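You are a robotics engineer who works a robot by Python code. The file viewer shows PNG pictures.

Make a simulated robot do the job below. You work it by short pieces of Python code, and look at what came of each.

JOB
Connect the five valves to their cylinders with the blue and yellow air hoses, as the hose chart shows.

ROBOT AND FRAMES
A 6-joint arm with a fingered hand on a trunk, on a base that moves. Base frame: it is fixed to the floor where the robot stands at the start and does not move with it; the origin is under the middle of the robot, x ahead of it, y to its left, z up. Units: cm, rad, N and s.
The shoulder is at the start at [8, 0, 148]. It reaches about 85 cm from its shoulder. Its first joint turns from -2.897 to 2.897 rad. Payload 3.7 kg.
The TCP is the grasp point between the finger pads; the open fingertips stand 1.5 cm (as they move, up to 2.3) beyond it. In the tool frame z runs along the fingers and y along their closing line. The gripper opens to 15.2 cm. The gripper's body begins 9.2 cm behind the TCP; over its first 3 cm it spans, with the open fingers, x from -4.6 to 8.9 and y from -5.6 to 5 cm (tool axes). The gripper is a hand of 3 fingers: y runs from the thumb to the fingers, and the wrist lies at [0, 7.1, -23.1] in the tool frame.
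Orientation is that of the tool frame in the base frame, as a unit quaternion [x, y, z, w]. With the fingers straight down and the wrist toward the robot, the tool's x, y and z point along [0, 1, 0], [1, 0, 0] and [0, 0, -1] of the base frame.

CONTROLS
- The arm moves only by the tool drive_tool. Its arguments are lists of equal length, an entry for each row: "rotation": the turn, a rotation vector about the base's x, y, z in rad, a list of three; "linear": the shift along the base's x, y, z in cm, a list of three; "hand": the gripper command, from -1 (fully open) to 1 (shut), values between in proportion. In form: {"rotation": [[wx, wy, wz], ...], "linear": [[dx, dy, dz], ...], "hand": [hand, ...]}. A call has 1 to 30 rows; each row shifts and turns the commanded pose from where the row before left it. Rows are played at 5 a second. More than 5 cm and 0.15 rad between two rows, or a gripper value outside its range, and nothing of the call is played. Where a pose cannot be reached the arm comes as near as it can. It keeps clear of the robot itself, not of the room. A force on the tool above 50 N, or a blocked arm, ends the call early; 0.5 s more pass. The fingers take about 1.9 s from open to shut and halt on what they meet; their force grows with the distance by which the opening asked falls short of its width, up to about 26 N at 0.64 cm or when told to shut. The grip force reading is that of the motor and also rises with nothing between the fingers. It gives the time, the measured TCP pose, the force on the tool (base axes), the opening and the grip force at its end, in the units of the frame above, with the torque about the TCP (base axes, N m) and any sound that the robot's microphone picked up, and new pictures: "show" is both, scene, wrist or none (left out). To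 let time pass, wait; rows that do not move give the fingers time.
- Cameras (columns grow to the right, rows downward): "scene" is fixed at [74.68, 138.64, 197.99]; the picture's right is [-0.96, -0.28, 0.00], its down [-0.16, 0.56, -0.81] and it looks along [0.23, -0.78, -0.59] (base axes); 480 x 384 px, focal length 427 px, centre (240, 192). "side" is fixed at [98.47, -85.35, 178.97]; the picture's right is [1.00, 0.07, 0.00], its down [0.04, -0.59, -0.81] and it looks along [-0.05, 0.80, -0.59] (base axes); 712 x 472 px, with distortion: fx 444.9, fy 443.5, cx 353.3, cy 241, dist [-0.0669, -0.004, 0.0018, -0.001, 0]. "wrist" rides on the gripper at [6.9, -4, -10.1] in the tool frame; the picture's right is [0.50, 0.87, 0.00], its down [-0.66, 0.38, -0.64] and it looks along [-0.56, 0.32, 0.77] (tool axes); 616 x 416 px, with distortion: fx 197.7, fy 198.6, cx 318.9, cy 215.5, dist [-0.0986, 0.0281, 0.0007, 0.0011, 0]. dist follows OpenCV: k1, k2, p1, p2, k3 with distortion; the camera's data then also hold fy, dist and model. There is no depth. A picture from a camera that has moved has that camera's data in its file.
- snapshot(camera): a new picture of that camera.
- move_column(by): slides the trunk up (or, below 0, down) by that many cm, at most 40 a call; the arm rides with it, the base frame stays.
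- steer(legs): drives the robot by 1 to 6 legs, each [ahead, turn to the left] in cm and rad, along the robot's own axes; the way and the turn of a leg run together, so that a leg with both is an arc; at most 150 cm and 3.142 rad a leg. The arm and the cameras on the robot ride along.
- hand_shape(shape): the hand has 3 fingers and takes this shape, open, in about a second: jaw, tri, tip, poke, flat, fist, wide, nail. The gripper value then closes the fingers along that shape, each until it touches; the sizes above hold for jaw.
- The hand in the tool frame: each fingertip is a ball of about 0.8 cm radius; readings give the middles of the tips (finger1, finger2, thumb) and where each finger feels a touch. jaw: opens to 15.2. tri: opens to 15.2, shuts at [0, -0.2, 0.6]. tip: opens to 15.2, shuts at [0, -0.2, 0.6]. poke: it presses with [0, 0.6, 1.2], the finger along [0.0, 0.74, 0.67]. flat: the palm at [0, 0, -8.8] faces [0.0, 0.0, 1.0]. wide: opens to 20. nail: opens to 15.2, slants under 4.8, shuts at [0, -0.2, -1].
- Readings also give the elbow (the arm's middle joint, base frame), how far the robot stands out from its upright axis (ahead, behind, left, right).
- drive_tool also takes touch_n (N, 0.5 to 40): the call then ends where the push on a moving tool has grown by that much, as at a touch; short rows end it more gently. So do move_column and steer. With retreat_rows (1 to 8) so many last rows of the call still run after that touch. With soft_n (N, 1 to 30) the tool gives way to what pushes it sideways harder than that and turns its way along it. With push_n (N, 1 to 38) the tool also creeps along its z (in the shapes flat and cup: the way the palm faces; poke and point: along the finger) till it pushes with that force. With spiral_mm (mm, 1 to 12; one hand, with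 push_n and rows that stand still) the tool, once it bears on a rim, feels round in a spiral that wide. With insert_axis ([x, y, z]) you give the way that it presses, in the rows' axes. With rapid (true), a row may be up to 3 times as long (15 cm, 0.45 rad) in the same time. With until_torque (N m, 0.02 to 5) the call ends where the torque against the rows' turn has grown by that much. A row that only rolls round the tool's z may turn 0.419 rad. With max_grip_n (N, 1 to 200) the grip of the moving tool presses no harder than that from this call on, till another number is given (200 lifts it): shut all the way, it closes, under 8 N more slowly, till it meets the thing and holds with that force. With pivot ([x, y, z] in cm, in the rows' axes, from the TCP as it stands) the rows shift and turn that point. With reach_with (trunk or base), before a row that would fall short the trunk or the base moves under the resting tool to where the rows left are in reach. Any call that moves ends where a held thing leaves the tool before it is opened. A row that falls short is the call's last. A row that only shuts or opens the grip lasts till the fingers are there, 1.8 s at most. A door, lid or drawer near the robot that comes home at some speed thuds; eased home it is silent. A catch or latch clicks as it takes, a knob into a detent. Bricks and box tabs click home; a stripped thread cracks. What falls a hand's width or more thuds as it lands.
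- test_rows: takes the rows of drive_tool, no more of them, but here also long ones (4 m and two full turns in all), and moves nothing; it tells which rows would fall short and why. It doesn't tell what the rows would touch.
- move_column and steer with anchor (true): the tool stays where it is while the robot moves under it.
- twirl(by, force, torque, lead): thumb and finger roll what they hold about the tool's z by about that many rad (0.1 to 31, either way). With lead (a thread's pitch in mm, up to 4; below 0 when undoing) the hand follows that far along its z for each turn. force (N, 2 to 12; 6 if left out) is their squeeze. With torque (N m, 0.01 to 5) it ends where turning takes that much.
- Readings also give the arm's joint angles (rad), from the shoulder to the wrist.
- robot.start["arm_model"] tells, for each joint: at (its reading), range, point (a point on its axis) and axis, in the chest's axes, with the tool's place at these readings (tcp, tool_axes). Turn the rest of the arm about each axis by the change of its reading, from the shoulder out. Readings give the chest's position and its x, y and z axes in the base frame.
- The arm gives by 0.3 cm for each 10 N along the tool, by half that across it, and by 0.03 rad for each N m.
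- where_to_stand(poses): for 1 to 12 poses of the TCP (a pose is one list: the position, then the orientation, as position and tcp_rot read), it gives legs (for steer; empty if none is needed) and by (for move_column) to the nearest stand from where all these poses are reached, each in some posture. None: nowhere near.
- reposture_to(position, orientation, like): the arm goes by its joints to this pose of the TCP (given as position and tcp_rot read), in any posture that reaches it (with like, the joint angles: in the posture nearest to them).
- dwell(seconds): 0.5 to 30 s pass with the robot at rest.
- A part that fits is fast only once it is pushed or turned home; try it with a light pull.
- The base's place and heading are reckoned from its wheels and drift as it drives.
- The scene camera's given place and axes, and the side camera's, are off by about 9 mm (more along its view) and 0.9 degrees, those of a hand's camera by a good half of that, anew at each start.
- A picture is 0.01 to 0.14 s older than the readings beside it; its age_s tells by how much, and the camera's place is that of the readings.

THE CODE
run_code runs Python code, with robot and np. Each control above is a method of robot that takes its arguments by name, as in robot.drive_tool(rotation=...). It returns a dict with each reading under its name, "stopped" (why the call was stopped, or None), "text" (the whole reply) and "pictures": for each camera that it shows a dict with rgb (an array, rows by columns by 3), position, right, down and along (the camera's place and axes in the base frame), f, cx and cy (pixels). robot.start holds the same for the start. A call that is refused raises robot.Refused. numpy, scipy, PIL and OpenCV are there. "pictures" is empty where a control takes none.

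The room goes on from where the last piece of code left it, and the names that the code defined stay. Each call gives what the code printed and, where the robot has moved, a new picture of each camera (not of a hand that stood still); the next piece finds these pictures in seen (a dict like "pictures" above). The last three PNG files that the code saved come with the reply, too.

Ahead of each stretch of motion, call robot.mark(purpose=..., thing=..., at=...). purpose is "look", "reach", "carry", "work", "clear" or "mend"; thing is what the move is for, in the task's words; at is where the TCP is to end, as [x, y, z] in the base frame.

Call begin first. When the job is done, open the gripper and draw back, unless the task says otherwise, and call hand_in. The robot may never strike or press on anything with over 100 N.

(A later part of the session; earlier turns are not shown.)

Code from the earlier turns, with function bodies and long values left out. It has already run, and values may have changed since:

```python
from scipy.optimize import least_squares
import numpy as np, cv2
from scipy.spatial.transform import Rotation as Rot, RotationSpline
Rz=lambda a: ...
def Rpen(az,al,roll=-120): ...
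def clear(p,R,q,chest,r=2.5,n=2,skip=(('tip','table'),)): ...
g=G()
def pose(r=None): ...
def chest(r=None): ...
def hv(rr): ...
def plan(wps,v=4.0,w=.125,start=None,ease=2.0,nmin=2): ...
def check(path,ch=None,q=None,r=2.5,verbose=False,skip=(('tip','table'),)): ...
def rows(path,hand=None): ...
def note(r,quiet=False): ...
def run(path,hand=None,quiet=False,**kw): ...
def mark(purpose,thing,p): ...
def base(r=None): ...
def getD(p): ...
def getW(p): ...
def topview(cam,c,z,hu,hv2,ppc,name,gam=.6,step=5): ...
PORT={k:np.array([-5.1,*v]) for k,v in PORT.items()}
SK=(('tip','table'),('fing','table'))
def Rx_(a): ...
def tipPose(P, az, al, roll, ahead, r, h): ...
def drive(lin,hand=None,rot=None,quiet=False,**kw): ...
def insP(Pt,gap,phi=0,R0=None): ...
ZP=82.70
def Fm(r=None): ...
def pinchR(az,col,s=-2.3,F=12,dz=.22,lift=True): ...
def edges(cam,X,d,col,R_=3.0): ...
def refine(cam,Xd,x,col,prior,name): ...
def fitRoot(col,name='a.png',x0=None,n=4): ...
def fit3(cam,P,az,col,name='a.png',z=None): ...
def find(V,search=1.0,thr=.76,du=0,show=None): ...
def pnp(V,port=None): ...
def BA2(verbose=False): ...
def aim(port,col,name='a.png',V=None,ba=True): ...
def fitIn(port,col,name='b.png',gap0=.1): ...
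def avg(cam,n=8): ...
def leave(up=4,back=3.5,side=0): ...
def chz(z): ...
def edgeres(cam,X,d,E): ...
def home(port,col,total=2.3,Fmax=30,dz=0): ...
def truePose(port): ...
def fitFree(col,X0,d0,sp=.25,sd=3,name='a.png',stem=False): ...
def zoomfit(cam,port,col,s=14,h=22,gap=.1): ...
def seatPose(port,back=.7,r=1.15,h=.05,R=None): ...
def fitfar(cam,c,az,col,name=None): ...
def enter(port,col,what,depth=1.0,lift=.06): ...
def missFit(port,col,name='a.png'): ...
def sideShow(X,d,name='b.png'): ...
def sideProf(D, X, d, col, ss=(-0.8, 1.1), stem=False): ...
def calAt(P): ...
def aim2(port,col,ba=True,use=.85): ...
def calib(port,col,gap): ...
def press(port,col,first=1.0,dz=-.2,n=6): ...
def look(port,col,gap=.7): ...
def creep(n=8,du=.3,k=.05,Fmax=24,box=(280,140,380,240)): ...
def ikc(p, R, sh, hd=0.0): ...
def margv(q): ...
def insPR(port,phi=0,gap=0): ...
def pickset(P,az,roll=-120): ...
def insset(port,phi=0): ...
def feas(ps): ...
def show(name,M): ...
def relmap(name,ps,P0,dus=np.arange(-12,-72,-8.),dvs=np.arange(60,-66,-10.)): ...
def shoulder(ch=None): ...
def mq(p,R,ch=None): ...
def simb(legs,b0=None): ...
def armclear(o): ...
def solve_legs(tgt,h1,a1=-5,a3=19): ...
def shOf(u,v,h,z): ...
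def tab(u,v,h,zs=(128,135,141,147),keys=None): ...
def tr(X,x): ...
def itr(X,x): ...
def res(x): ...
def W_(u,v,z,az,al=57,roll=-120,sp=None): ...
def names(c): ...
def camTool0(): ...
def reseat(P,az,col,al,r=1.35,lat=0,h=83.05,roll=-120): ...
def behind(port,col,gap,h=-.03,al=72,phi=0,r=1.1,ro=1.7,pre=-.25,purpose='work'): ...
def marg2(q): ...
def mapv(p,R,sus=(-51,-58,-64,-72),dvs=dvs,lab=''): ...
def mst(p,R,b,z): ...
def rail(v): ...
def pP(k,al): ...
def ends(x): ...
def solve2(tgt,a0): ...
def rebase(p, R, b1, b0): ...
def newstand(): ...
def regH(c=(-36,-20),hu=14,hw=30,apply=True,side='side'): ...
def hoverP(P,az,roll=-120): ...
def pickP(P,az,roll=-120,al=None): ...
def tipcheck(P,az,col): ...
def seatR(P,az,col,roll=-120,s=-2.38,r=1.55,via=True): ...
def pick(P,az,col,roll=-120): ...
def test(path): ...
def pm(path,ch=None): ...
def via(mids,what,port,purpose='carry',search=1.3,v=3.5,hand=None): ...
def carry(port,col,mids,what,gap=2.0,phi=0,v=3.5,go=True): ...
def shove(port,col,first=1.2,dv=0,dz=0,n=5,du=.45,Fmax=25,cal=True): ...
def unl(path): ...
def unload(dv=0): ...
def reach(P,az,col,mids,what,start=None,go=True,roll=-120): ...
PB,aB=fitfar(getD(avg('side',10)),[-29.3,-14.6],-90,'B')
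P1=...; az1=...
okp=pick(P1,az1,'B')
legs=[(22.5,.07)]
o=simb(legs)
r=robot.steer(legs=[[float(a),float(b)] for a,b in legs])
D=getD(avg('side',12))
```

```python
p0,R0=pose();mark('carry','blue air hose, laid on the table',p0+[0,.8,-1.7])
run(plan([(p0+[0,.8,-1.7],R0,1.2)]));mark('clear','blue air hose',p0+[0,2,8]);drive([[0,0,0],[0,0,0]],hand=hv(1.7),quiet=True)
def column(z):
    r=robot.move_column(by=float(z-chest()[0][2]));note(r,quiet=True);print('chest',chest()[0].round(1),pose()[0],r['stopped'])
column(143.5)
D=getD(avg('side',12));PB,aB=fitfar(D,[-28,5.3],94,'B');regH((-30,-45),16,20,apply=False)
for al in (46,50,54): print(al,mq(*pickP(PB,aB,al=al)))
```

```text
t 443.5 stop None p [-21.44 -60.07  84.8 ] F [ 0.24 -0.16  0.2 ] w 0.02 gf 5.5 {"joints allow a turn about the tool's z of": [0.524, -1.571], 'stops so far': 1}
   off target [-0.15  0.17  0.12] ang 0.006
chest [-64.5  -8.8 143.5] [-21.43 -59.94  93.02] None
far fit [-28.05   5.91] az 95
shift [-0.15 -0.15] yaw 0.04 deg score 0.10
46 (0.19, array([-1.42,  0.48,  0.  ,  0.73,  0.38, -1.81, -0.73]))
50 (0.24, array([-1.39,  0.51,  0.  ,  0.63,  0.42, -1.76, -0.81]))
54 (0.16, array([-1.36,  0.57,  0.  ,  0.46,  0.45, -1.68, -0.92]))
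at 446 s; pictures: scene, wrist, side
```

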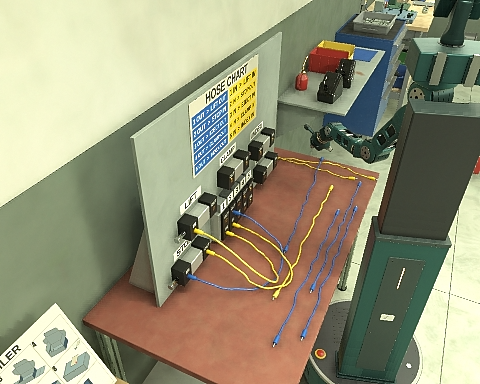

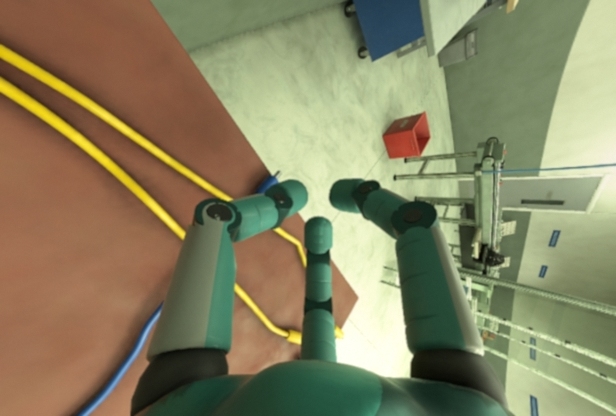

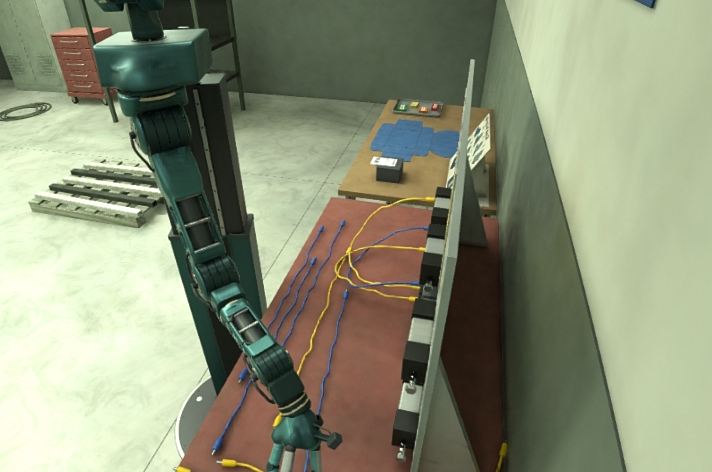

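```python
g.al=50
mids=[W_(-19,-43,93,-38,50),W_(-18,-22,91.5,22,50),W_(-23.5,-7,89.5,68,50)]
P1,az1=reach(PB,aB,'B',mids,'left plug of the blue air hose, for LIFT OUT',start=[])
```

```text
rows 26 ikerr 0.49 dq 0.15 jmargin 0.00 q_end [-1.32  0.43  0.    0.91  0.4  -1.97 -0.8 ] [(8.4, 'palm', 'table', 26), (9.3, 'cam', 'INDEX', 4), (10.1, 'wrist', 'CLAMP', 26)]
margin min -0.02 at 22/26, end 0.03, largest joint step 0.15, q1 -1.32..-0.58
pick margin 0.24 [-1.39  0.51  0.    0.63  0.42 -1.76 -0.81] [(5.2, 'palm', 'table'), (10.3, 'cam', 'table')]
at 446 s; pictures: none, as the robot has not moved
```

```python
g.hb=4.;g.hz=.6
def hoverP(P,az,roll=-120):
    p,R=tipPose([P[0],P[1],ZP],az,g.al,roll,-2.35,1.6,82.93);return p-g.hb*R[:,2]+[0,0,g.hz],R
def optmids(mids,end,start=(),sig=(4,4,2,10,6),zmin=87.5,tgt=.25):
    # nudge the middle waypoints for joint margin
    x0=np.array([[*m[0],np.degrees(np.arctan2(m[1][1,2],m[1][0,2])),np.degrees(np.arccos(-m[1][2,2]))] for m in mids]);sh=shoulder();hd=base()[2]
    def mk_(x): return [W_(*a) for a in x0+x.reshape(-1,5)*sig]
    def cost(x):
        w=[pose()]+list(start)+mk_(x)+[end];P=[];R=[]
        for a,b in zip(w[:-1],w[1:]):
            dv_=Rot.from_matrix(b[1]@a[1].T).as_rotvec()
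            for t in (.25,.5,.75,1): P.append(a[0]+t*(b[0]-a[0]));R.append(Rot.from_rotvec(dv_*t).as_matrix()@a[1])
        P=np.array(P);q=ikc(P,np.array(R),sh,hd);m=np.minimum(margv(q),2.2-abs(q[:,0]))
        return np.r_[x*.1,np.minimum(m-tgt,0)*3,np.minimum((x0+x.reshape(-1,5)*sig)[:,2]-zmin,0)]
    x=least_squares(cost,np.zeros(x0.size)).x;print((x0+x.reshape(-1,5)*sig).round(1).tolist());return mk_(x)
g.al=52;g.hb=3.;g.hz=.5;print(mq(*hoverP(PB,aB)),mq(*pickP(PB,aB)))
mids=optmids(mids,hoverP(PB,aB))
P1,az1=reach(PB,aB,'B',mids,'left plug of the blue air hose, for LIFT OUT',start=[])
```

```text
(0.09, array([-1.32,  0.46,  0.  ,  0.81,  0.42, -1.91, -0.84])) (0.26, array([-1.38,  0.54,  0.  ,  0.56,  0.43, -1.73, -0.86]))
[[-19.0, -43.0, 93.0, -38.0, 50.0], [-17.5, -21.6, 91.3, 19.8, 50.8], [-15.2, -1.7, 87.5, 61.9, 57.0]]
rows 27 ikerr 0.70 dq 0.36 jmargin 0.08 q_end [-1.32  0.46  0.    0.81  0.42 -1.91 -0.83] [(6.4, 'wrist', 'INDEX', 23), (7.0, 'palm', 'table', 23), (7.1, 'wrist', 'CLAMP', 23)]
margin min -0.12 at 23/27, end 0.09, largest joint step 0.37, q1 -1.32..-0.57
pick margin 0.26 [-1.38  0.54  0.    0.56  0.43 -1.73 -0.86] [(4.9, 'palm', 'table'), (9.9, 'flange', 'table')]
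at 446 s; pictures: none, as the robot has not moved
```

```python
mids=[W_(-19,-43,92,-38,50),W_(-18,-20,88.5,20,52),W_(-22.5,-4,86.8,64,53)]
P1,az1=reach(PB,aB,'B',mids,'left plug of the blue air hose, for LIFT OUT',start=[])
```

```text
rows 26 ikerr 0.00 dq 0.15 jmargin 0.10 q_end [-1.32  0.46  0.    0.81  0.42 -1.91 -0.83] [(7.3, 'palm', 'table', 23), (9.3, 'cam', 'INDEX', 4), (10.2, 'wrist', 'CLAMP', 26)]
margin min 0.09 at 26/26, end 0.09, largest joint step 0.15, q1 -1.32..-0.57
pick margin 0.26 [-1.38  0.54  0.    0.56  0.43 -1.73 -0.86] [(4.9, 'palm', 'table'), (9.9, 'flange', 'table')]
t 452.1 stop None p [-27.67   1.1   86.24] F [0.16 1.26 0.3 ] w 1.71 gf 0.1 {"joints allow a turn about the tool's z of": [0.524, -2.269], 'stops so far': 1}
   off target [-0.06 -0.12 -0.05] ang 0.002
fit3 [-27.7    6.14  82.7 ] az 94.2 rms 0.07 [75, 14, 6]
at 452 s; pictures: scene, wrist, side, a.png
```

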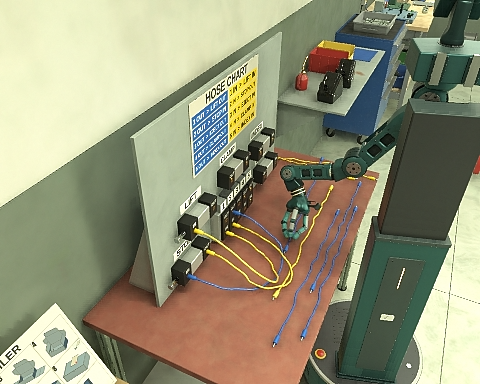

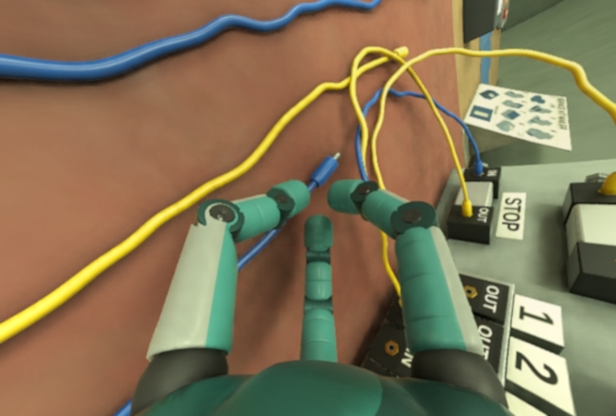

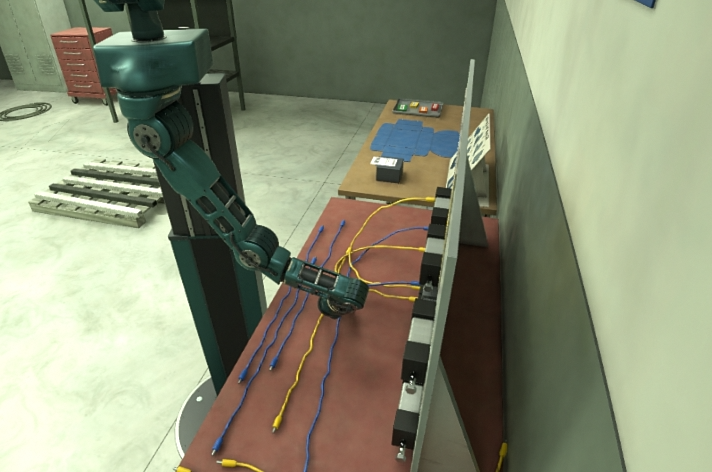

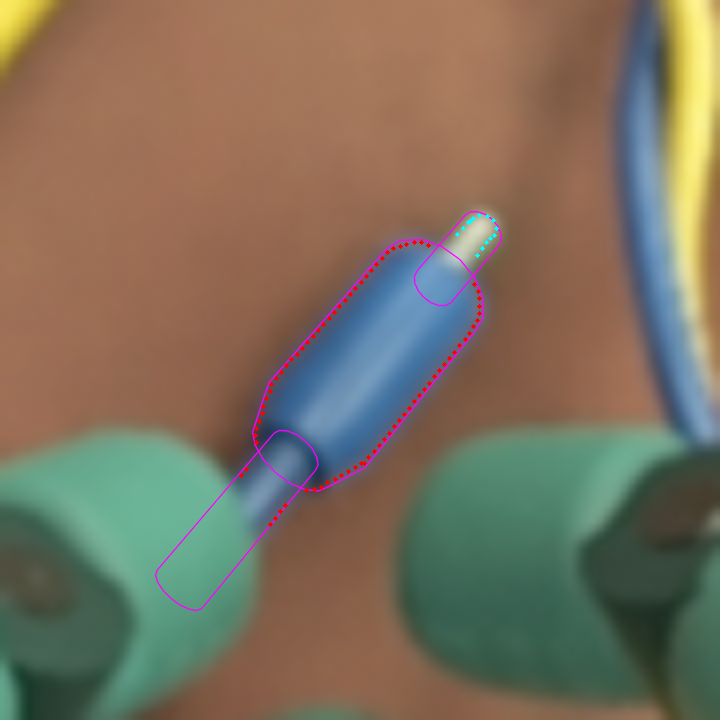

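```python
okp=pick(P1,az1,'B')
mids=[W_(-27.5,4.2,88,82,53),W_(-25,8,96,42,54),W_(-19,16,104.5,12,54)]
if okp: carry('LIFT OUT','B',mids,'blue air hose to LIFT OUT',go=False)
```

```text
rows 6 ikerr 0.01 dq 0.07 jmargin 0.11 q_end [-1.38  0.53  0.    0.58  0.45 -1.73 -0.84] [(5.0, 'palm', 'table', 6), (10.1, 'flange', 'table', 6), (10.2, 'cam', 'table', 6)]
   r [1.51 1.53 1.43] z [0.6  0.55 0.62] touch [None, None, [-0.45, -1.55, 1.54]]
fit3 [-27.79   6.07  82.7 ] az 94.0 rms 0.34 [53, 19, 13]
pinch s -2.43 lat -0.02 h [83.05 83.03]
t 455.7 stop None p [-27.41   3.85  83.9 ] F [-0.86 -1.3   5.5 ] w 0.0 gf 5.3 {'mean force': [0.06, -0.13, 6.08], 'touch': [[0.38, 0.22, 1.27], None, None], "joints allow a turn about the tool's z of": [0.0, -2.269], 'stops so far': 1}
[[0.65, 0.34, 0.64], [-0.86, 0.47, 0.81], [0.07, -1.03, 0.85]] [84.09 83.   83.02]
t 456.7 stop None p [-27.6    3.74  84.67] F [-0.25 -0.26  0.1 ] w 0.0 gf 5.0 {"joints allow a turn about the tool's z of": [0.175, -2.269], 'stops so far': 1}
[[0.52, 0.26, 0.57], [-0.86, 0.47, 0.81], [0.07, -1.03, 0.85]]
root: ahead 0.78 lat -0.15 up -0.17 yaw -0.8 pitch 2.3 rms 0.25 [47, 16, 0] tip [1.8  1.23 4.95]
(array([0.51, 0.44, 2.81]), array([0.49, 0.3 , 0.82])) 0.25079135657237456
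rows 18 ikerr 0.01 dq 0.23 jmargin 0.09 q_end [-2.02  0.5   0.    1.46  0.13 -1.19  1.49] [(5.1, 'tip', 'LIFT', 18), (5.7, 'palm', 'table', 0), (5.9, 'fing', 'LIFT', 18)]
margin min 0.08 at 3/18, end 0.18, largest joint step 0.23, q1 -2.04..-1.37
at 457 s; pictures: scene, wrist, side, b.png, a.png
```

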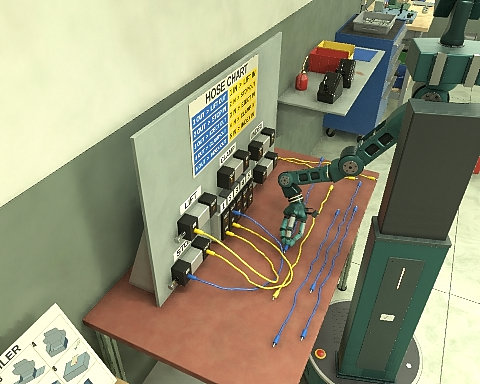

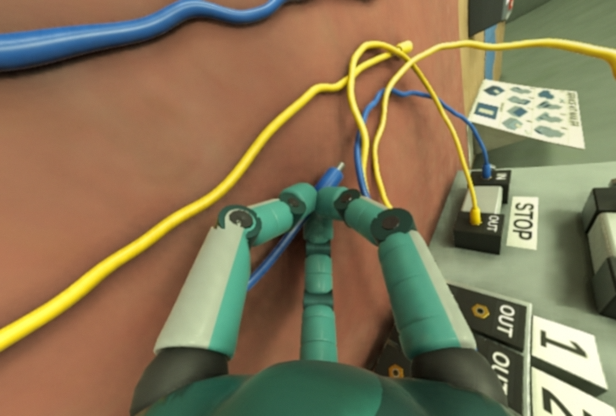

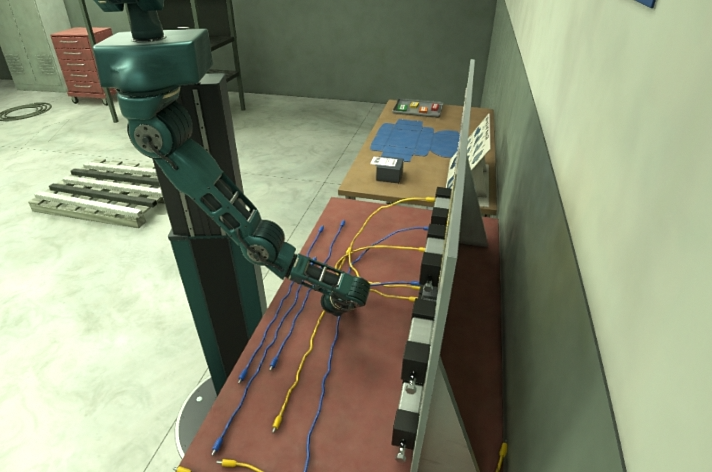

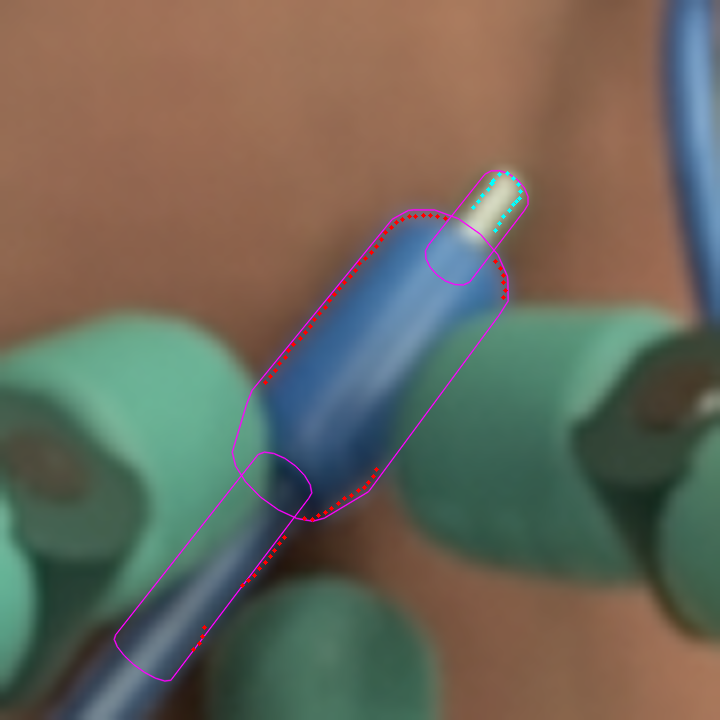

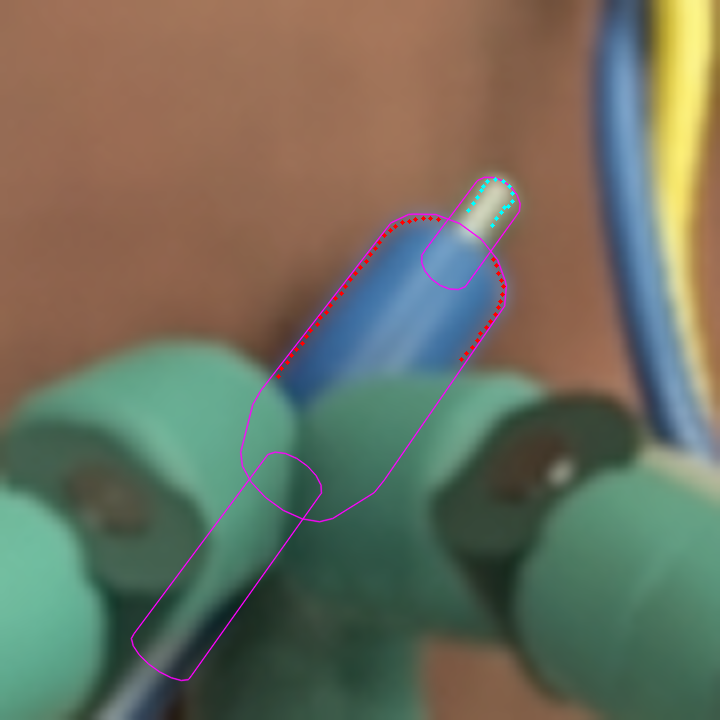

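```python
def rtest(wps):
    path=plan(wps,v=4.8,w=.145);rot,lin,h=rows(path);t=robot.test_rows(rotation=rot[:30].tolist(),linear=lin[:30].tolist(),hand=h[:30].tolist())['text'];print(t.split('\n')[0]);return t.startswith('every')
if rtest(mids+[insP(PORT['LIFT OUT'],0),seatPose('LIFT OUT',1.4,1.1,0,Rpen(0,72,-120))]):
    via(mids,'blue air hose to LIFT OUT','LIFT OUT');fitRoot('B')
    carry('LIFT OUT','B',[],'blue air hose to LIFT OUT')
```

```text
every row is in reach
rows 14 ikerr 0.01 dq 0.21 jmargin 0.09 q_end [-1.96  0.25  0.    1.83  0.31 -1.35  1.28] [(5.7, 'palm', 'table', 0), (10.4, 'wrist', 'valves', 0), (10.7, 'wrist', 'CLAMP', 0)]
margin min 0.08 at 3/14, end 0.24, largest joint step 0.21, q1 -1.96..-1.37
t 460.0 stop None p [-19.    16.05 104.56] F [-0.06 -0.73  0.2 ] w 0.0 gf 4.6 {"joints allow a turn about the tool's z of": [1.222, -2.967], 'stops so far': 1}
   off target [-0.    0.05  0.06] ang 0.006
['3OUT', '4IN', '4OUT', '5IN', '5OUT', 'LIFT OUT', 'CLAMP OUT'] [0.1 0.6 0.2 0.4 0.1 0.1 0.2] [ 0.03  0.02 -0.03]
[-64.39  -8.76  -1.27] [-18.96  16.02 104.56]
root: ahead 0.95 lat -0.00 up -0.25 yaw 2.2 pitch 2.1 rms 0.36 [50, 10, 0] tip [1.98 0.94 5.06]
rows 7 ikerr 0.00 dq 0.10 jmargin 0.66 q_end [-2.04  0.51  0.    1.45  0.07 -1.17  1.56] [(5.2, 'tip', 'LIFT', 7), (6.0, 'fing', 'LIFT', 7), (9.1, 'tip', 'valves', 7)]
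margin min 0.14 at 4/7, end 0.16, largest joint step 0.10, q1 -2.06..-1.96
t 462.2 stop None p [-12.52  20.54 105.95] F [-0.14 -0.33  1.  ] w 0.0 gf 4.8 {"joints allow a turn about the tool's z of": [1.047, -4.887], 'stops so far': 1}
   off target [-0.01 -0.03 -0.05] ang 0.005
[[0.5, 0.33, 0.46], [-0.86, 0.47, 0.81], [0.02, -1.0, 0.7]]
root: ahead 0.75 lat -0.09 up -0.11 yaw 2.7 pitch 3.1 rms 0.14 [47, 18, 0] tip [2.01 1.01 4.76]
['LIFT OUT'] [0.] shift [-0.1   0.04  0.03] tip [ -7.4   20.49 104.91] dir [1.   0.01 0.01] to hole [ 2.31  0.05 -0.03]
side: body -0.03 (123) stem 0.08 (81) cal 0.14 -> -0.14 True
=> e [2.2  0.12 0.07] dir [ 1. -0. -0.]
at 462 s; pictures: scene, wrist, side, a.png, b.png
```

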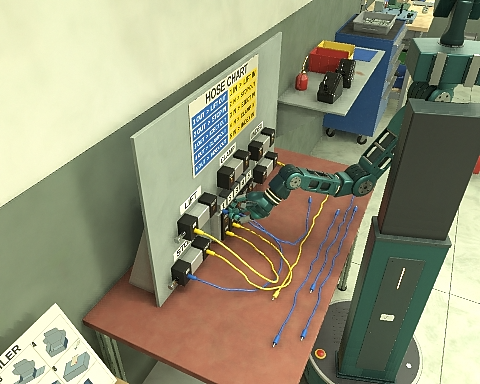

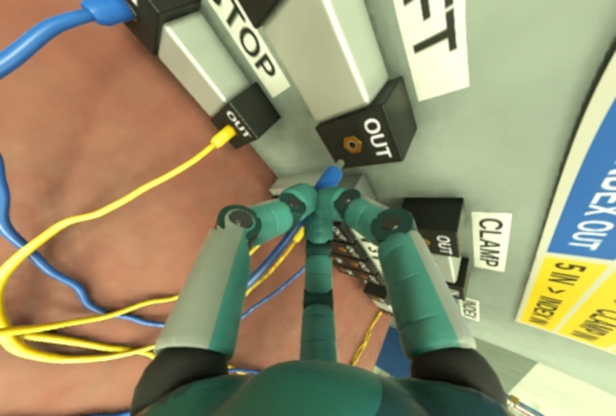

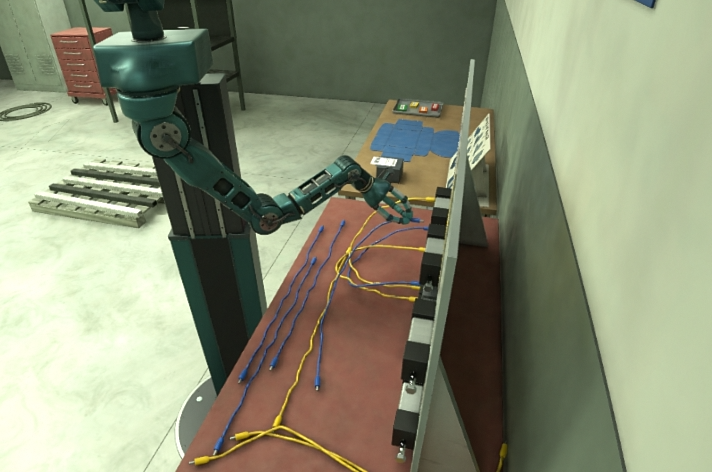

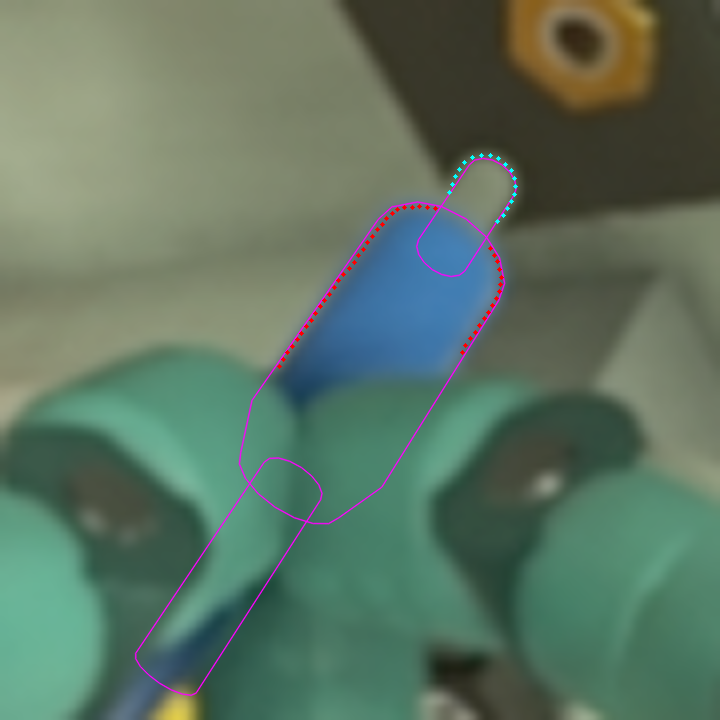

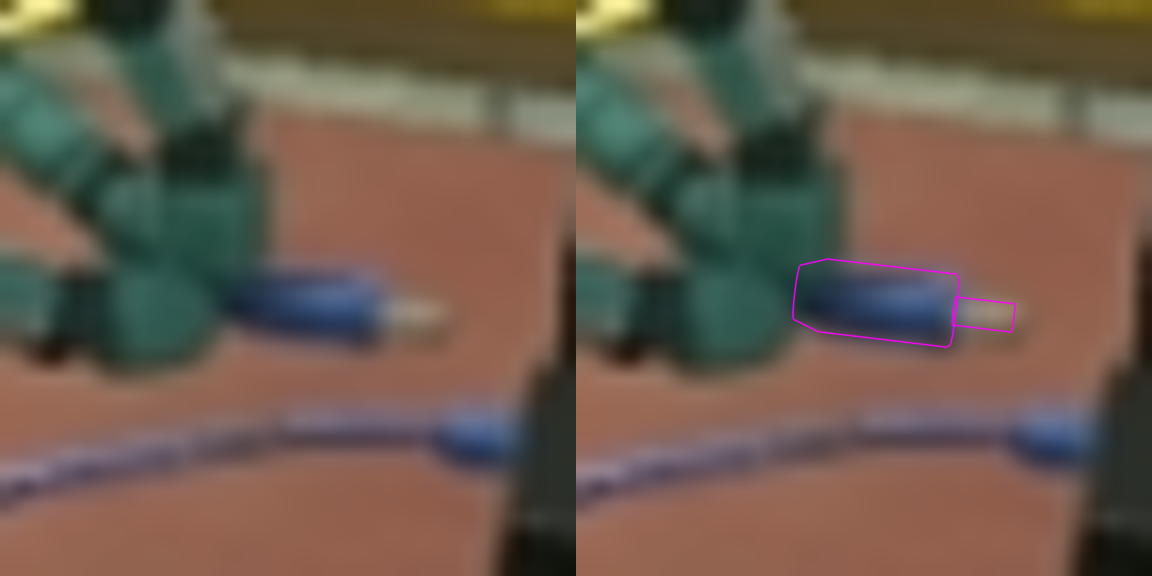

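```python
def plugin(port,col,name,auto=True,**kw):
    gap,F=enter(port,col,name+' into '+port,depth=.85)
    if not(gap<.95 and -F[0]<9): print('MISS?');return False
    rel,Xw,dw=behind(port,col,np.clip(gap,.55,.8),**kw);g.rel=rel;m=(rel[1]+rel[2])/2;dv=np.clip(-.6*m[1]-.3*(pose()[0][1]-PORT[port][1]),-.15,.15);dz=np.clip(-.5*(m[2]+.02),-.1,.1)
    if auto and abs(m[1])<.3 and abs(m[2])<.25 and -1.5<m[0]<-.7 and rel[0][0]<-.3: return shove(port,col,first=.15-m[0]+.15,dv=dv,dz=dz)
    print('not pushed yet',m);return False
plugin('LIFT OUT','B','blue air hose')
```

```text
entered F [-3.8 -0.1 -0.1] None [[0.5, 0.33, 0.46], [-0.86, 0.47, 0.81], [0.02, -1.0, 0.7]]
front gap 0.54 [ 0.15 -0.03] [ 0.8 -0.6] 0
step [-0.49 -0.34 -0.39] turn [-0.01 -0.3   0.04] (0.64, array([-2.05,  0.43,  0.  ,  1.36, -0.06, -0.79,  1.45]))
[(1.6, 'tip', 'LIFT'), (3.0, 'fing', 'LIFT'), (6.5, 'tip', 'valves')]
[-4.87 -0.24  0.86] [0.2 0.3 0. ] 8.7 [[0.32, 0.11, 0.27], [-0.75, 0.49, 0.55], [0.04, -1.0, 0.47]]
free fit [-0.08 -0.26  0.05] [ 1.3 -1.3]
tips rel. rear [[-1.12, 0.05, 0.88], [-1.09, -0.81, 0.09], [-1.17, 0.87, 0.05]] dir [ 1.    0.02 -0.02] rear-port [-3.63 -0.29  0.09] side 0.17 (119) cal 0.14
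[ -9.34  20.71 105.55] [-14.    0.5   1. ] 1.3 [[0.08, 0.13, 0.09], [-1.02, 0.62, 0.51], [0.03, -1.1, 0.5]] [True, False, True] None None
[ -8.79  20.62 105.52] [-14.4   1.1   0.8] 1.3 [[0.04, -0.02, 0.12], [-1.02, 0.62, 0.51], [0.03, -1.1, 0.5]] [True, False, True] snap None
front gap -0.25 [ 0.06 -0.03] [-1.2  0.4] 0
side offset in hole 0.14 (103), predicted 0.14
LATCHED LIFT OUT 7 ['1IN', '2IN', '2OUT', 'LIFT IN', 'LIFT OUT', 'STOP IN', 'STOP OUT']
at 471 s; pictures: scene, wrist, side, c.png, a.png, b.png
```

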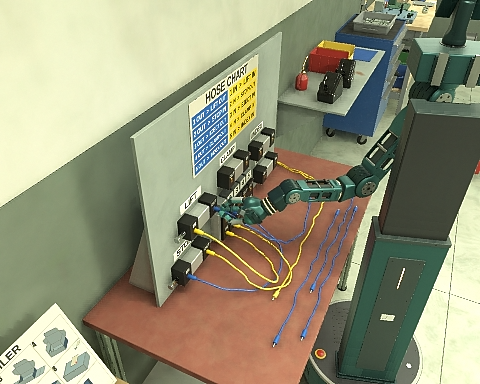

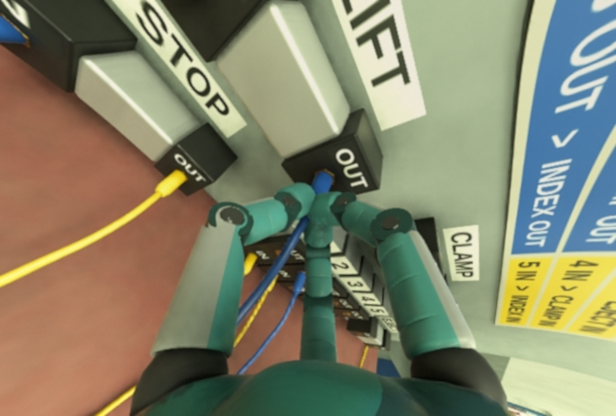

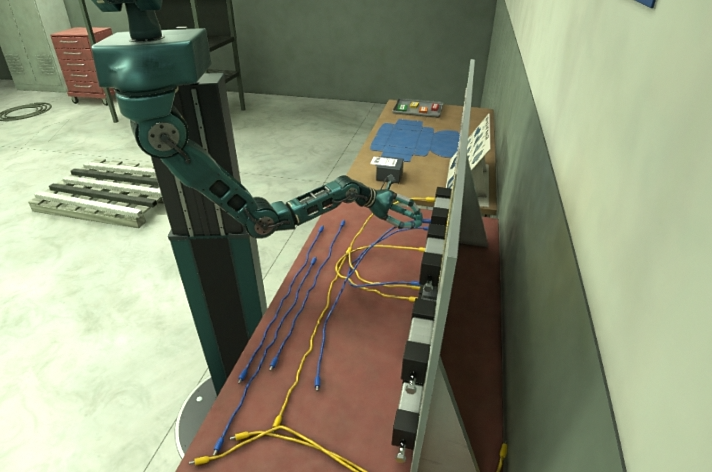

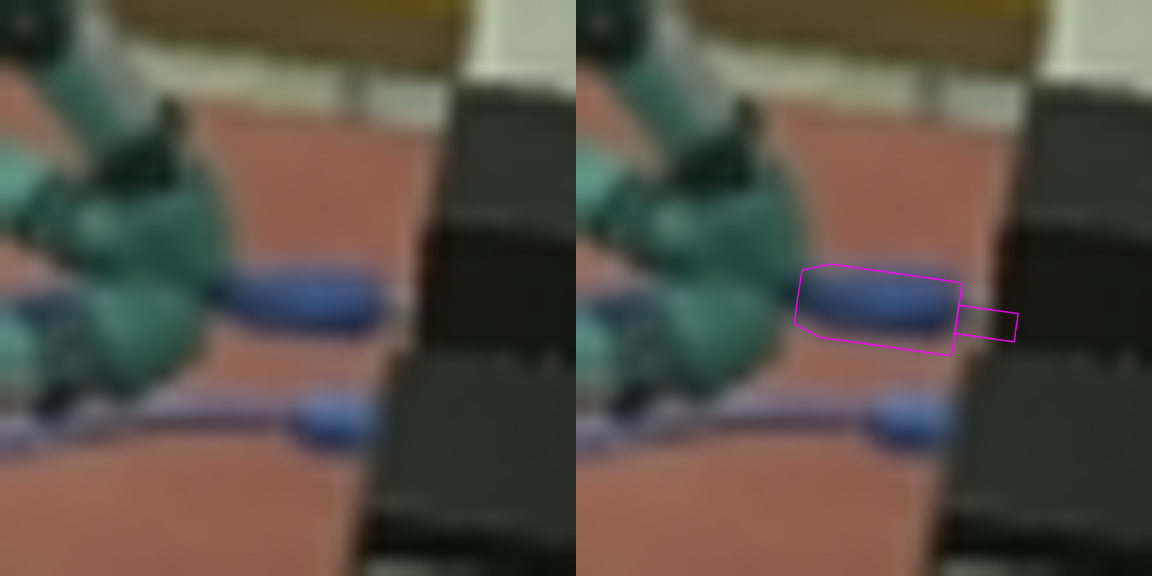

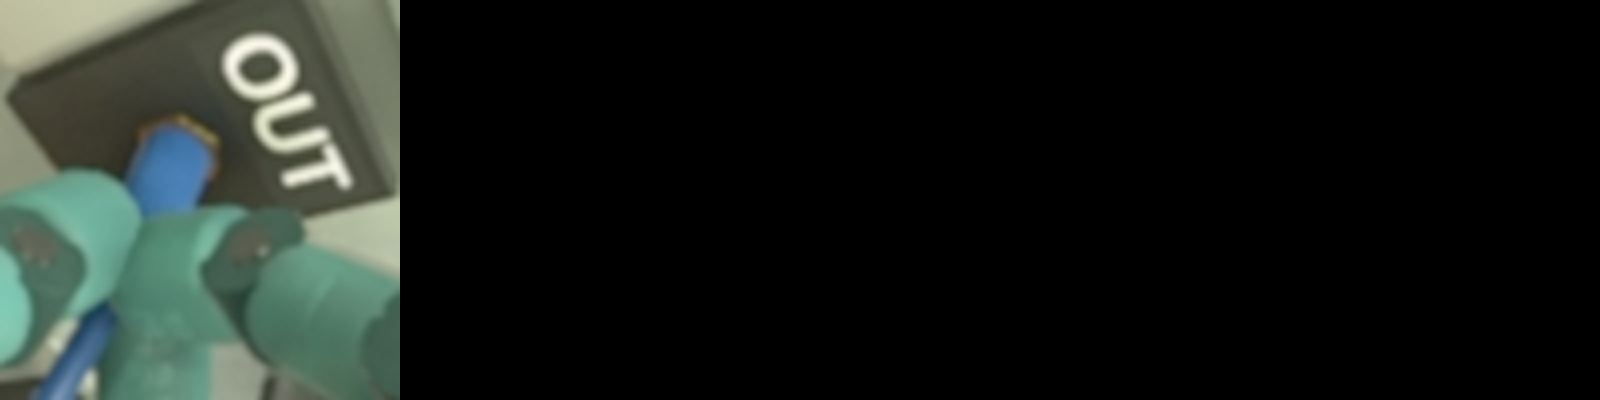

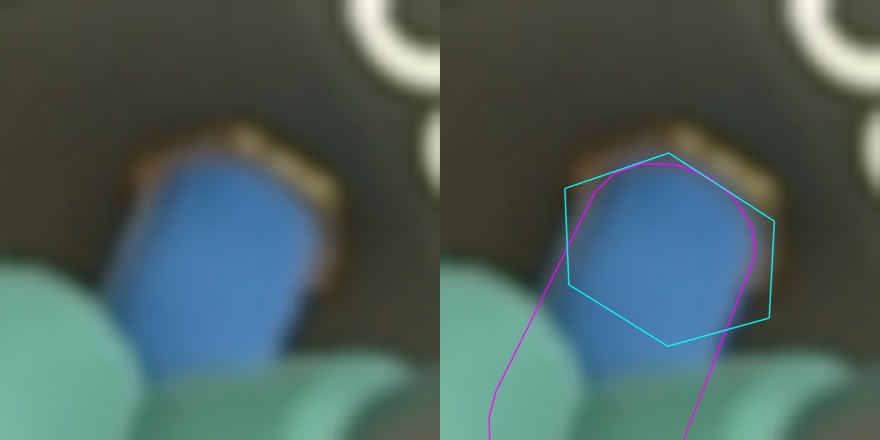

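```python
D=getD(avg('side',12));topview(D,[-26,-20],82.5,26,45,14,'a.png')
PB,aB=fitfar(D,[-26.3,-27],-82,'B');bb=(*base()[:2],np.degrees(base()[2]));g.hb=4;g.hz=.6;g.al=52
for z in (122,126,130,134,138,143): print(z,mst(*pickP(PB,aB),bb,z),mst(*hoverP(PB,aB),bb,z),mst(*pP('1OUT',53),bb,z),mst(*pP('1OUT',72),bb,z),mst(*W_(-20,5,100,-10,54),bb,z))
```

```text
far fit [-27.01 -26.85] az -76
122 0.32 0.25 0.42 0.36 -0.0
126 0.43 0.35 0.43 0.36 0.15
130 0.47 0.44 0.43 0.36 0.3
134 0.42 0.39 0.43 0.36 0.33
138 0.37 0.33 0.43 0.36 0.33
143 0.28 0.25 0.43 0.28 0.33
at 471 s; pictures: a.png
```

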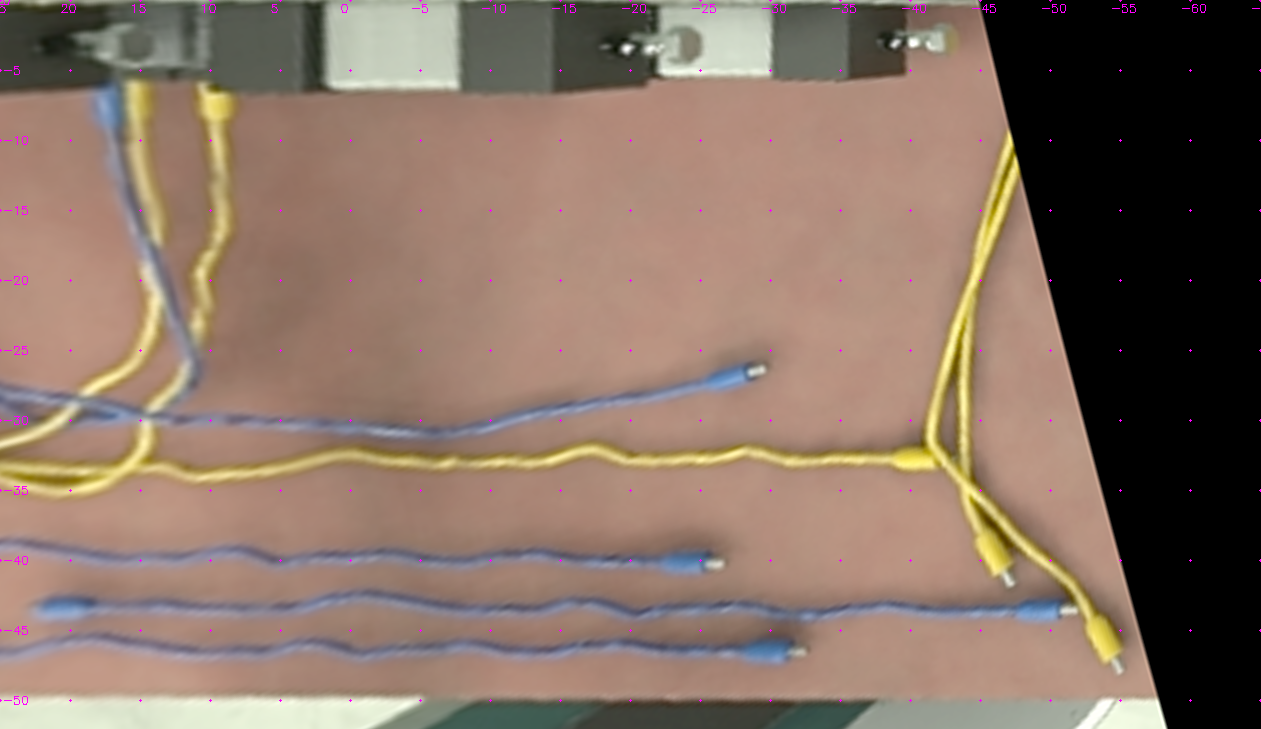

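```python
mids=[W_(-19,13,108,-10,57),W_(-24,-5,99,-48,53)]
P1,az1=reach(PB,aB,'B',mids,'right plug of the blue air hose, for valve 1 OUT')
```

```text
rows 22 ikerr 0.01 dq 0.18 jmargin 0.35 q_end [-1.62 -0.1   0.    1.6  -0.59 -0.98  2.65] [(1.6, 'tip', 'LIFT', 0), (3.1, 'fing', 'LIFT', 0), (6.1, 'tip', 'valves', 0)]
margin min 0.12 at 6/22, end 0.24, largest joint step 0.18, q1 -2.08..-1.62
pick margin 0.27 [-1.5  -0.08  0.    1.46 -0.58 -0.81  2.61] [(4.9, 'palm', 'table'), (9.9, 'flange', 'table')]
t 475.8 stop None p [-28.42 -21.61  87.02] F [ 1.26  0.35 -0.1 ] w 1.65 gf 0.1 {"joints allow a turn about the tool's z of": [0.175, -1.92], 'stops so far': 1}
   off target [ 0.78 -0.1   0.02] ang 0.006
fit3 [-26.86 -27.01  82.7 ] az -76.6 rms 0.22 [74, 12, 15]
at 476 s; pictures: scene, wrist, side, a.png
```

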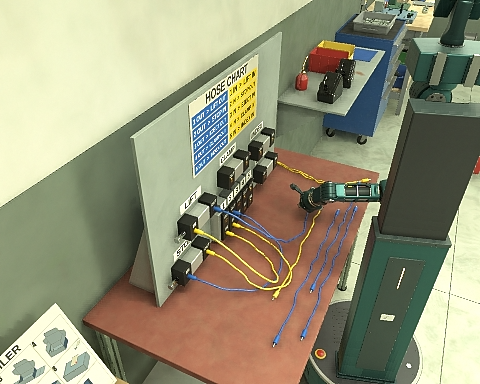

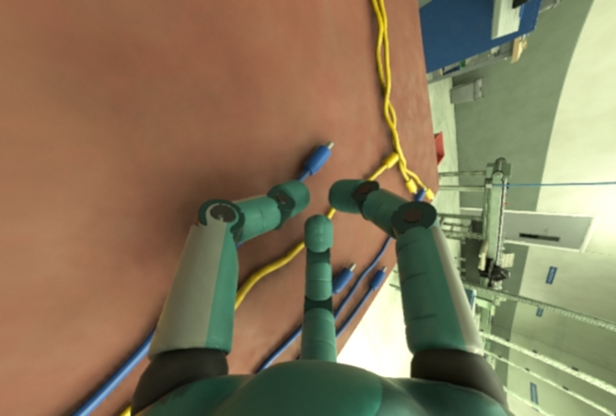

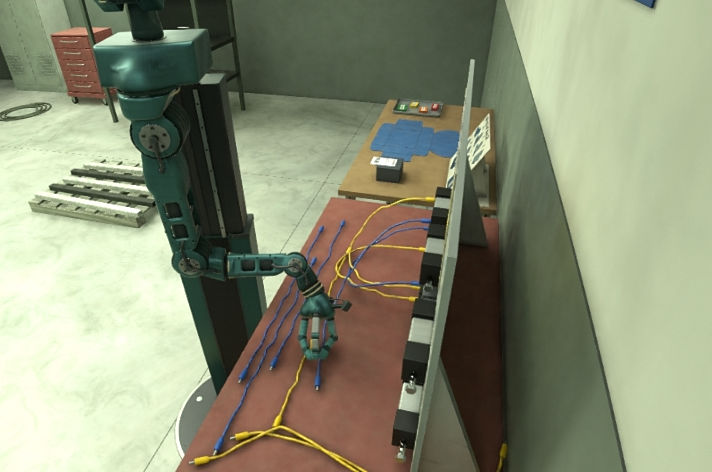

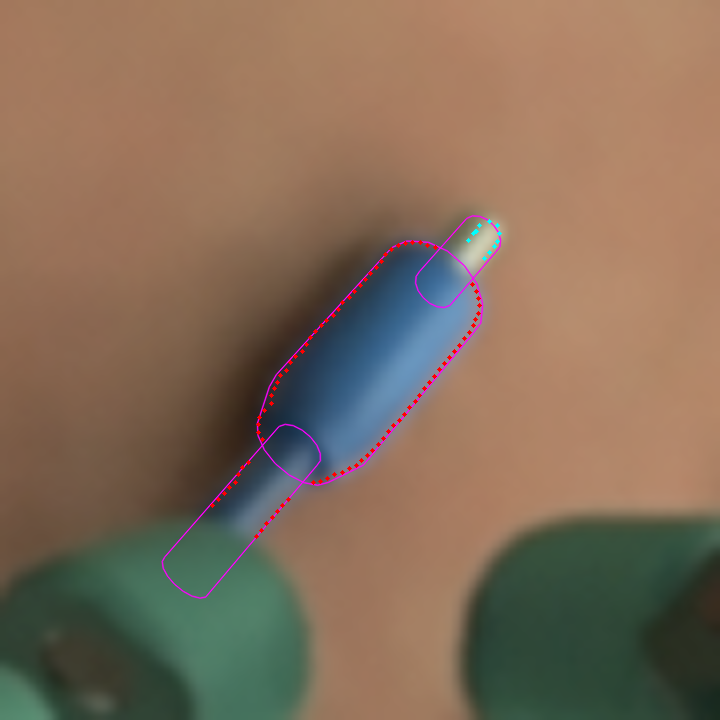

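```python
def Wr(u,v,z,az,al,phi): return (np.array([u,v,z],float),Rz(np.radians(az))@Rx_(phi)@Rpen(0,al,-120))
print((Rx_(20)@Rpen(0,54,-120))@[6.9,-4,-10.1])
okp=pick(P1,az1,'B')
if okp and g.rms<.5:
    mids=[W_(-27.5,-20,91,-68,53),Wr(-24,-4,98,-32,54,8),Wr(-18,9,97.5,-4,54,18)]
    carry('1OUT','B',mids,'blue air hose to valve 1 OUT',phi=20)
```

```text
[-5.83  3.37 10.97]
rows 6 ikerr 0.01 dq 0.05 jmargin 0.35 q_end [-1.5  -0.09  0.    1.48 -0.58 -0.82  2.61] [(5.0, 'palm', 'table', 6), (10.1, 'flange', 'table', 6), (10.2, 'cam', 'table', 6)]
   r [1.6  1.7  1.57] z [0.59 0.62 0.59] touch None
fit3 [-26.73 -26.96  82.7 ] az -77.1 rms 0.40 [59, 17, 10]
pinch s -2.34 lat -0.20 h [82.94 83.  ]
t 479.8 stop None p [-27.04 -24.69  83.96] F [-0.12 -0.43  3.5 ] w 0.02 gf 4.6 {'mean force': [0.44, -0.12, 3.54], 'touch': [[0.31, 0.27, 1.27], None, None], "joints allow a turn about the tool's z of": [0.175, -2.793], 'stops so far': 1}
[[0.54, 0.3, 0.76], [-0.89, 0.49, 0.82], [0.01, -0.96, 0.77]] [83.98 83.04 83.12]
t 480.8 stop None p [-27.2  -24.64  84.78] F [ 0.   0.  -0.2] w 0.02 gf 4.9 {"joints allow a turn about the tool's z of": [0.175, -2.967], 'stops so far': 1}
[[0.54, 0.3, 0.76], [-0.89, 0.49, 0.82], [0.01, -0.96, 0.77]]
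root: ahead 0.66 lat -0.10 up -0.12 yaw 0.5 pitch 2.8 rms 0.13 [46, 17, 0] tip [1.84 1.15 4.76]
(array([0.5 , 0.4 , 2.63]), array([0.51, 0.28, 0.81])) 0.13110153941862535
rows 18 ikerr 0.01 dq 0.20 jmargin 0.43 q_end [-1.73  0.21  0.    1.33  0.82 -0.74  0.92] [(5.0, 'tip', 'valves', 18), (5.7, 'fing', 'valves', 18), (5.8, 'palm', 'table', 0)]
margin min 0.29 at 0/18, end 0.47, largest joint step 0.20, q1 -1.90..-1.50
t 485.6 stop None p [-12.29  11.02  93.35] F [0.04 0.31 0.1 ] w 0.02 gf 5.0 {"joints allow a turn about the tool's z of": [0.698, -5.061], 'stops so far': 1}
   off target [-0.03 -0.01 -0.03] ang 0.004
[[0.54, 0.3, 0.76], [-0.83, 0.49, 0.8], [0.01, -0.96, 0.77]]
root: ahead 0.63 lat -0.05 up -0.13 yaw 3.3 pitch 3.3 rms 0.25 [46, 18, 0] tip [2.   0.94 4.7 ]
['1OUT', '3OUT', '4OUT', '5OUT'] [0.  0.3 0.1 0.2] shift [0.01 0.01 0.01] tip [-7.36 11.36 92.51] dir [1.   0.04 0.02] to hole [ 2.26 -0.1  -0.13]
side: body -0.16 (117) stem -0.16 (86) cal 0.09 -> -0.28 True
=> e [ 2.04 -0.04  0.11] dir [ 1.    0.04 -0.01]
at 486 s; pictures: scene, wrist, side, a.png, b.png
```

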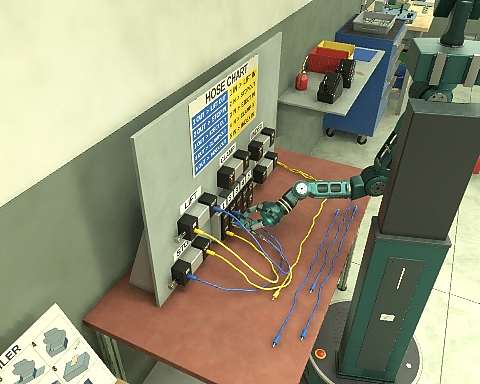

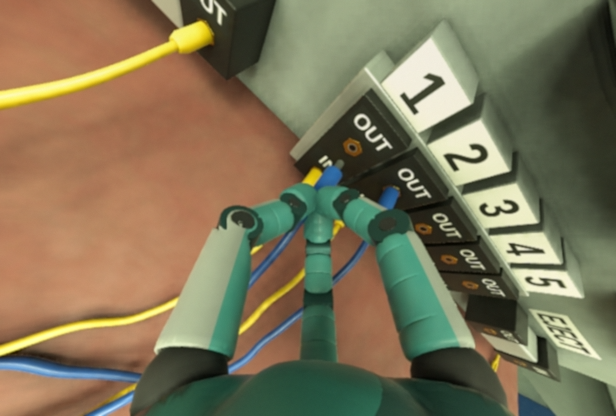

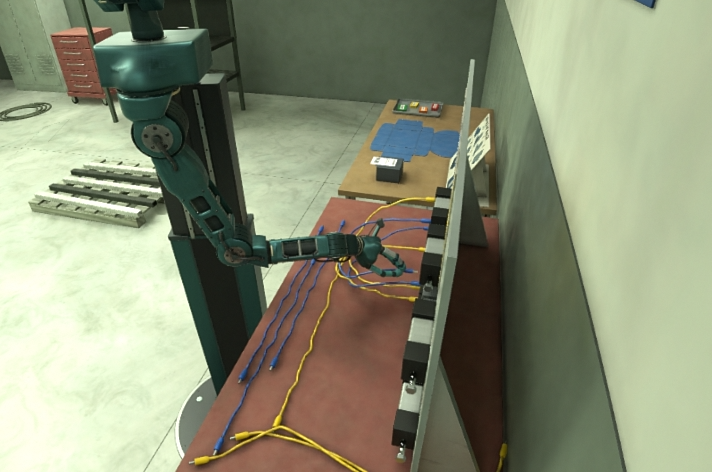

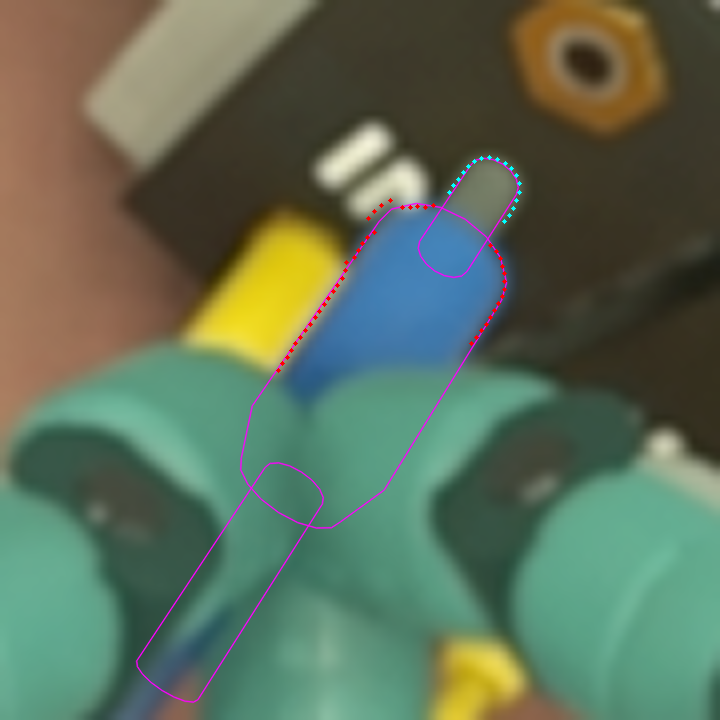

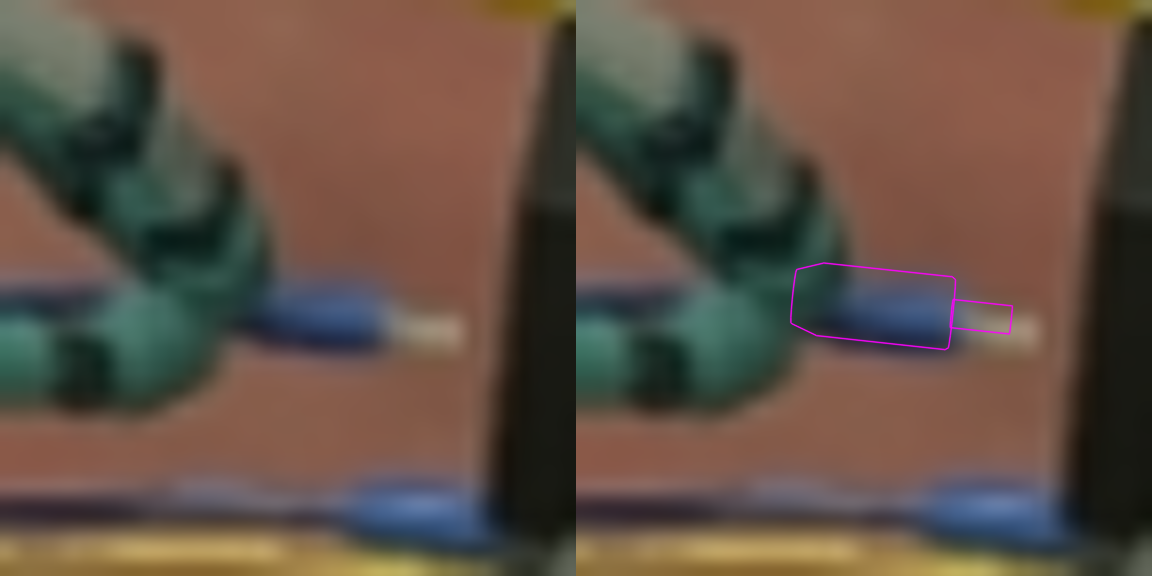

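```python
m_,q_=mq(*seatPose('1OUT',1.3,1.1,0,Rx_(20)@Rpen(0,72,-120)));print(m_,q_)
if m_>.1: plugin('1OUT','B','blue air hose',phi=20)
```

```text
0.15 [-1.8   0.24  0.    1.05  1.36 -0.3   0.2 ]
entered F [-3.8 -0.3 -0.1] None [[0.54, 0.3, 0.76], [-0.83, 0.48, 0.8], [0.01, -0.96, 0.77]]
front gap 0.97 [ 0.28 -0.01] [ 0.7 -0.1] 1
MISS?
at 488 s; pictures: scene, wrist, side, c.png
```

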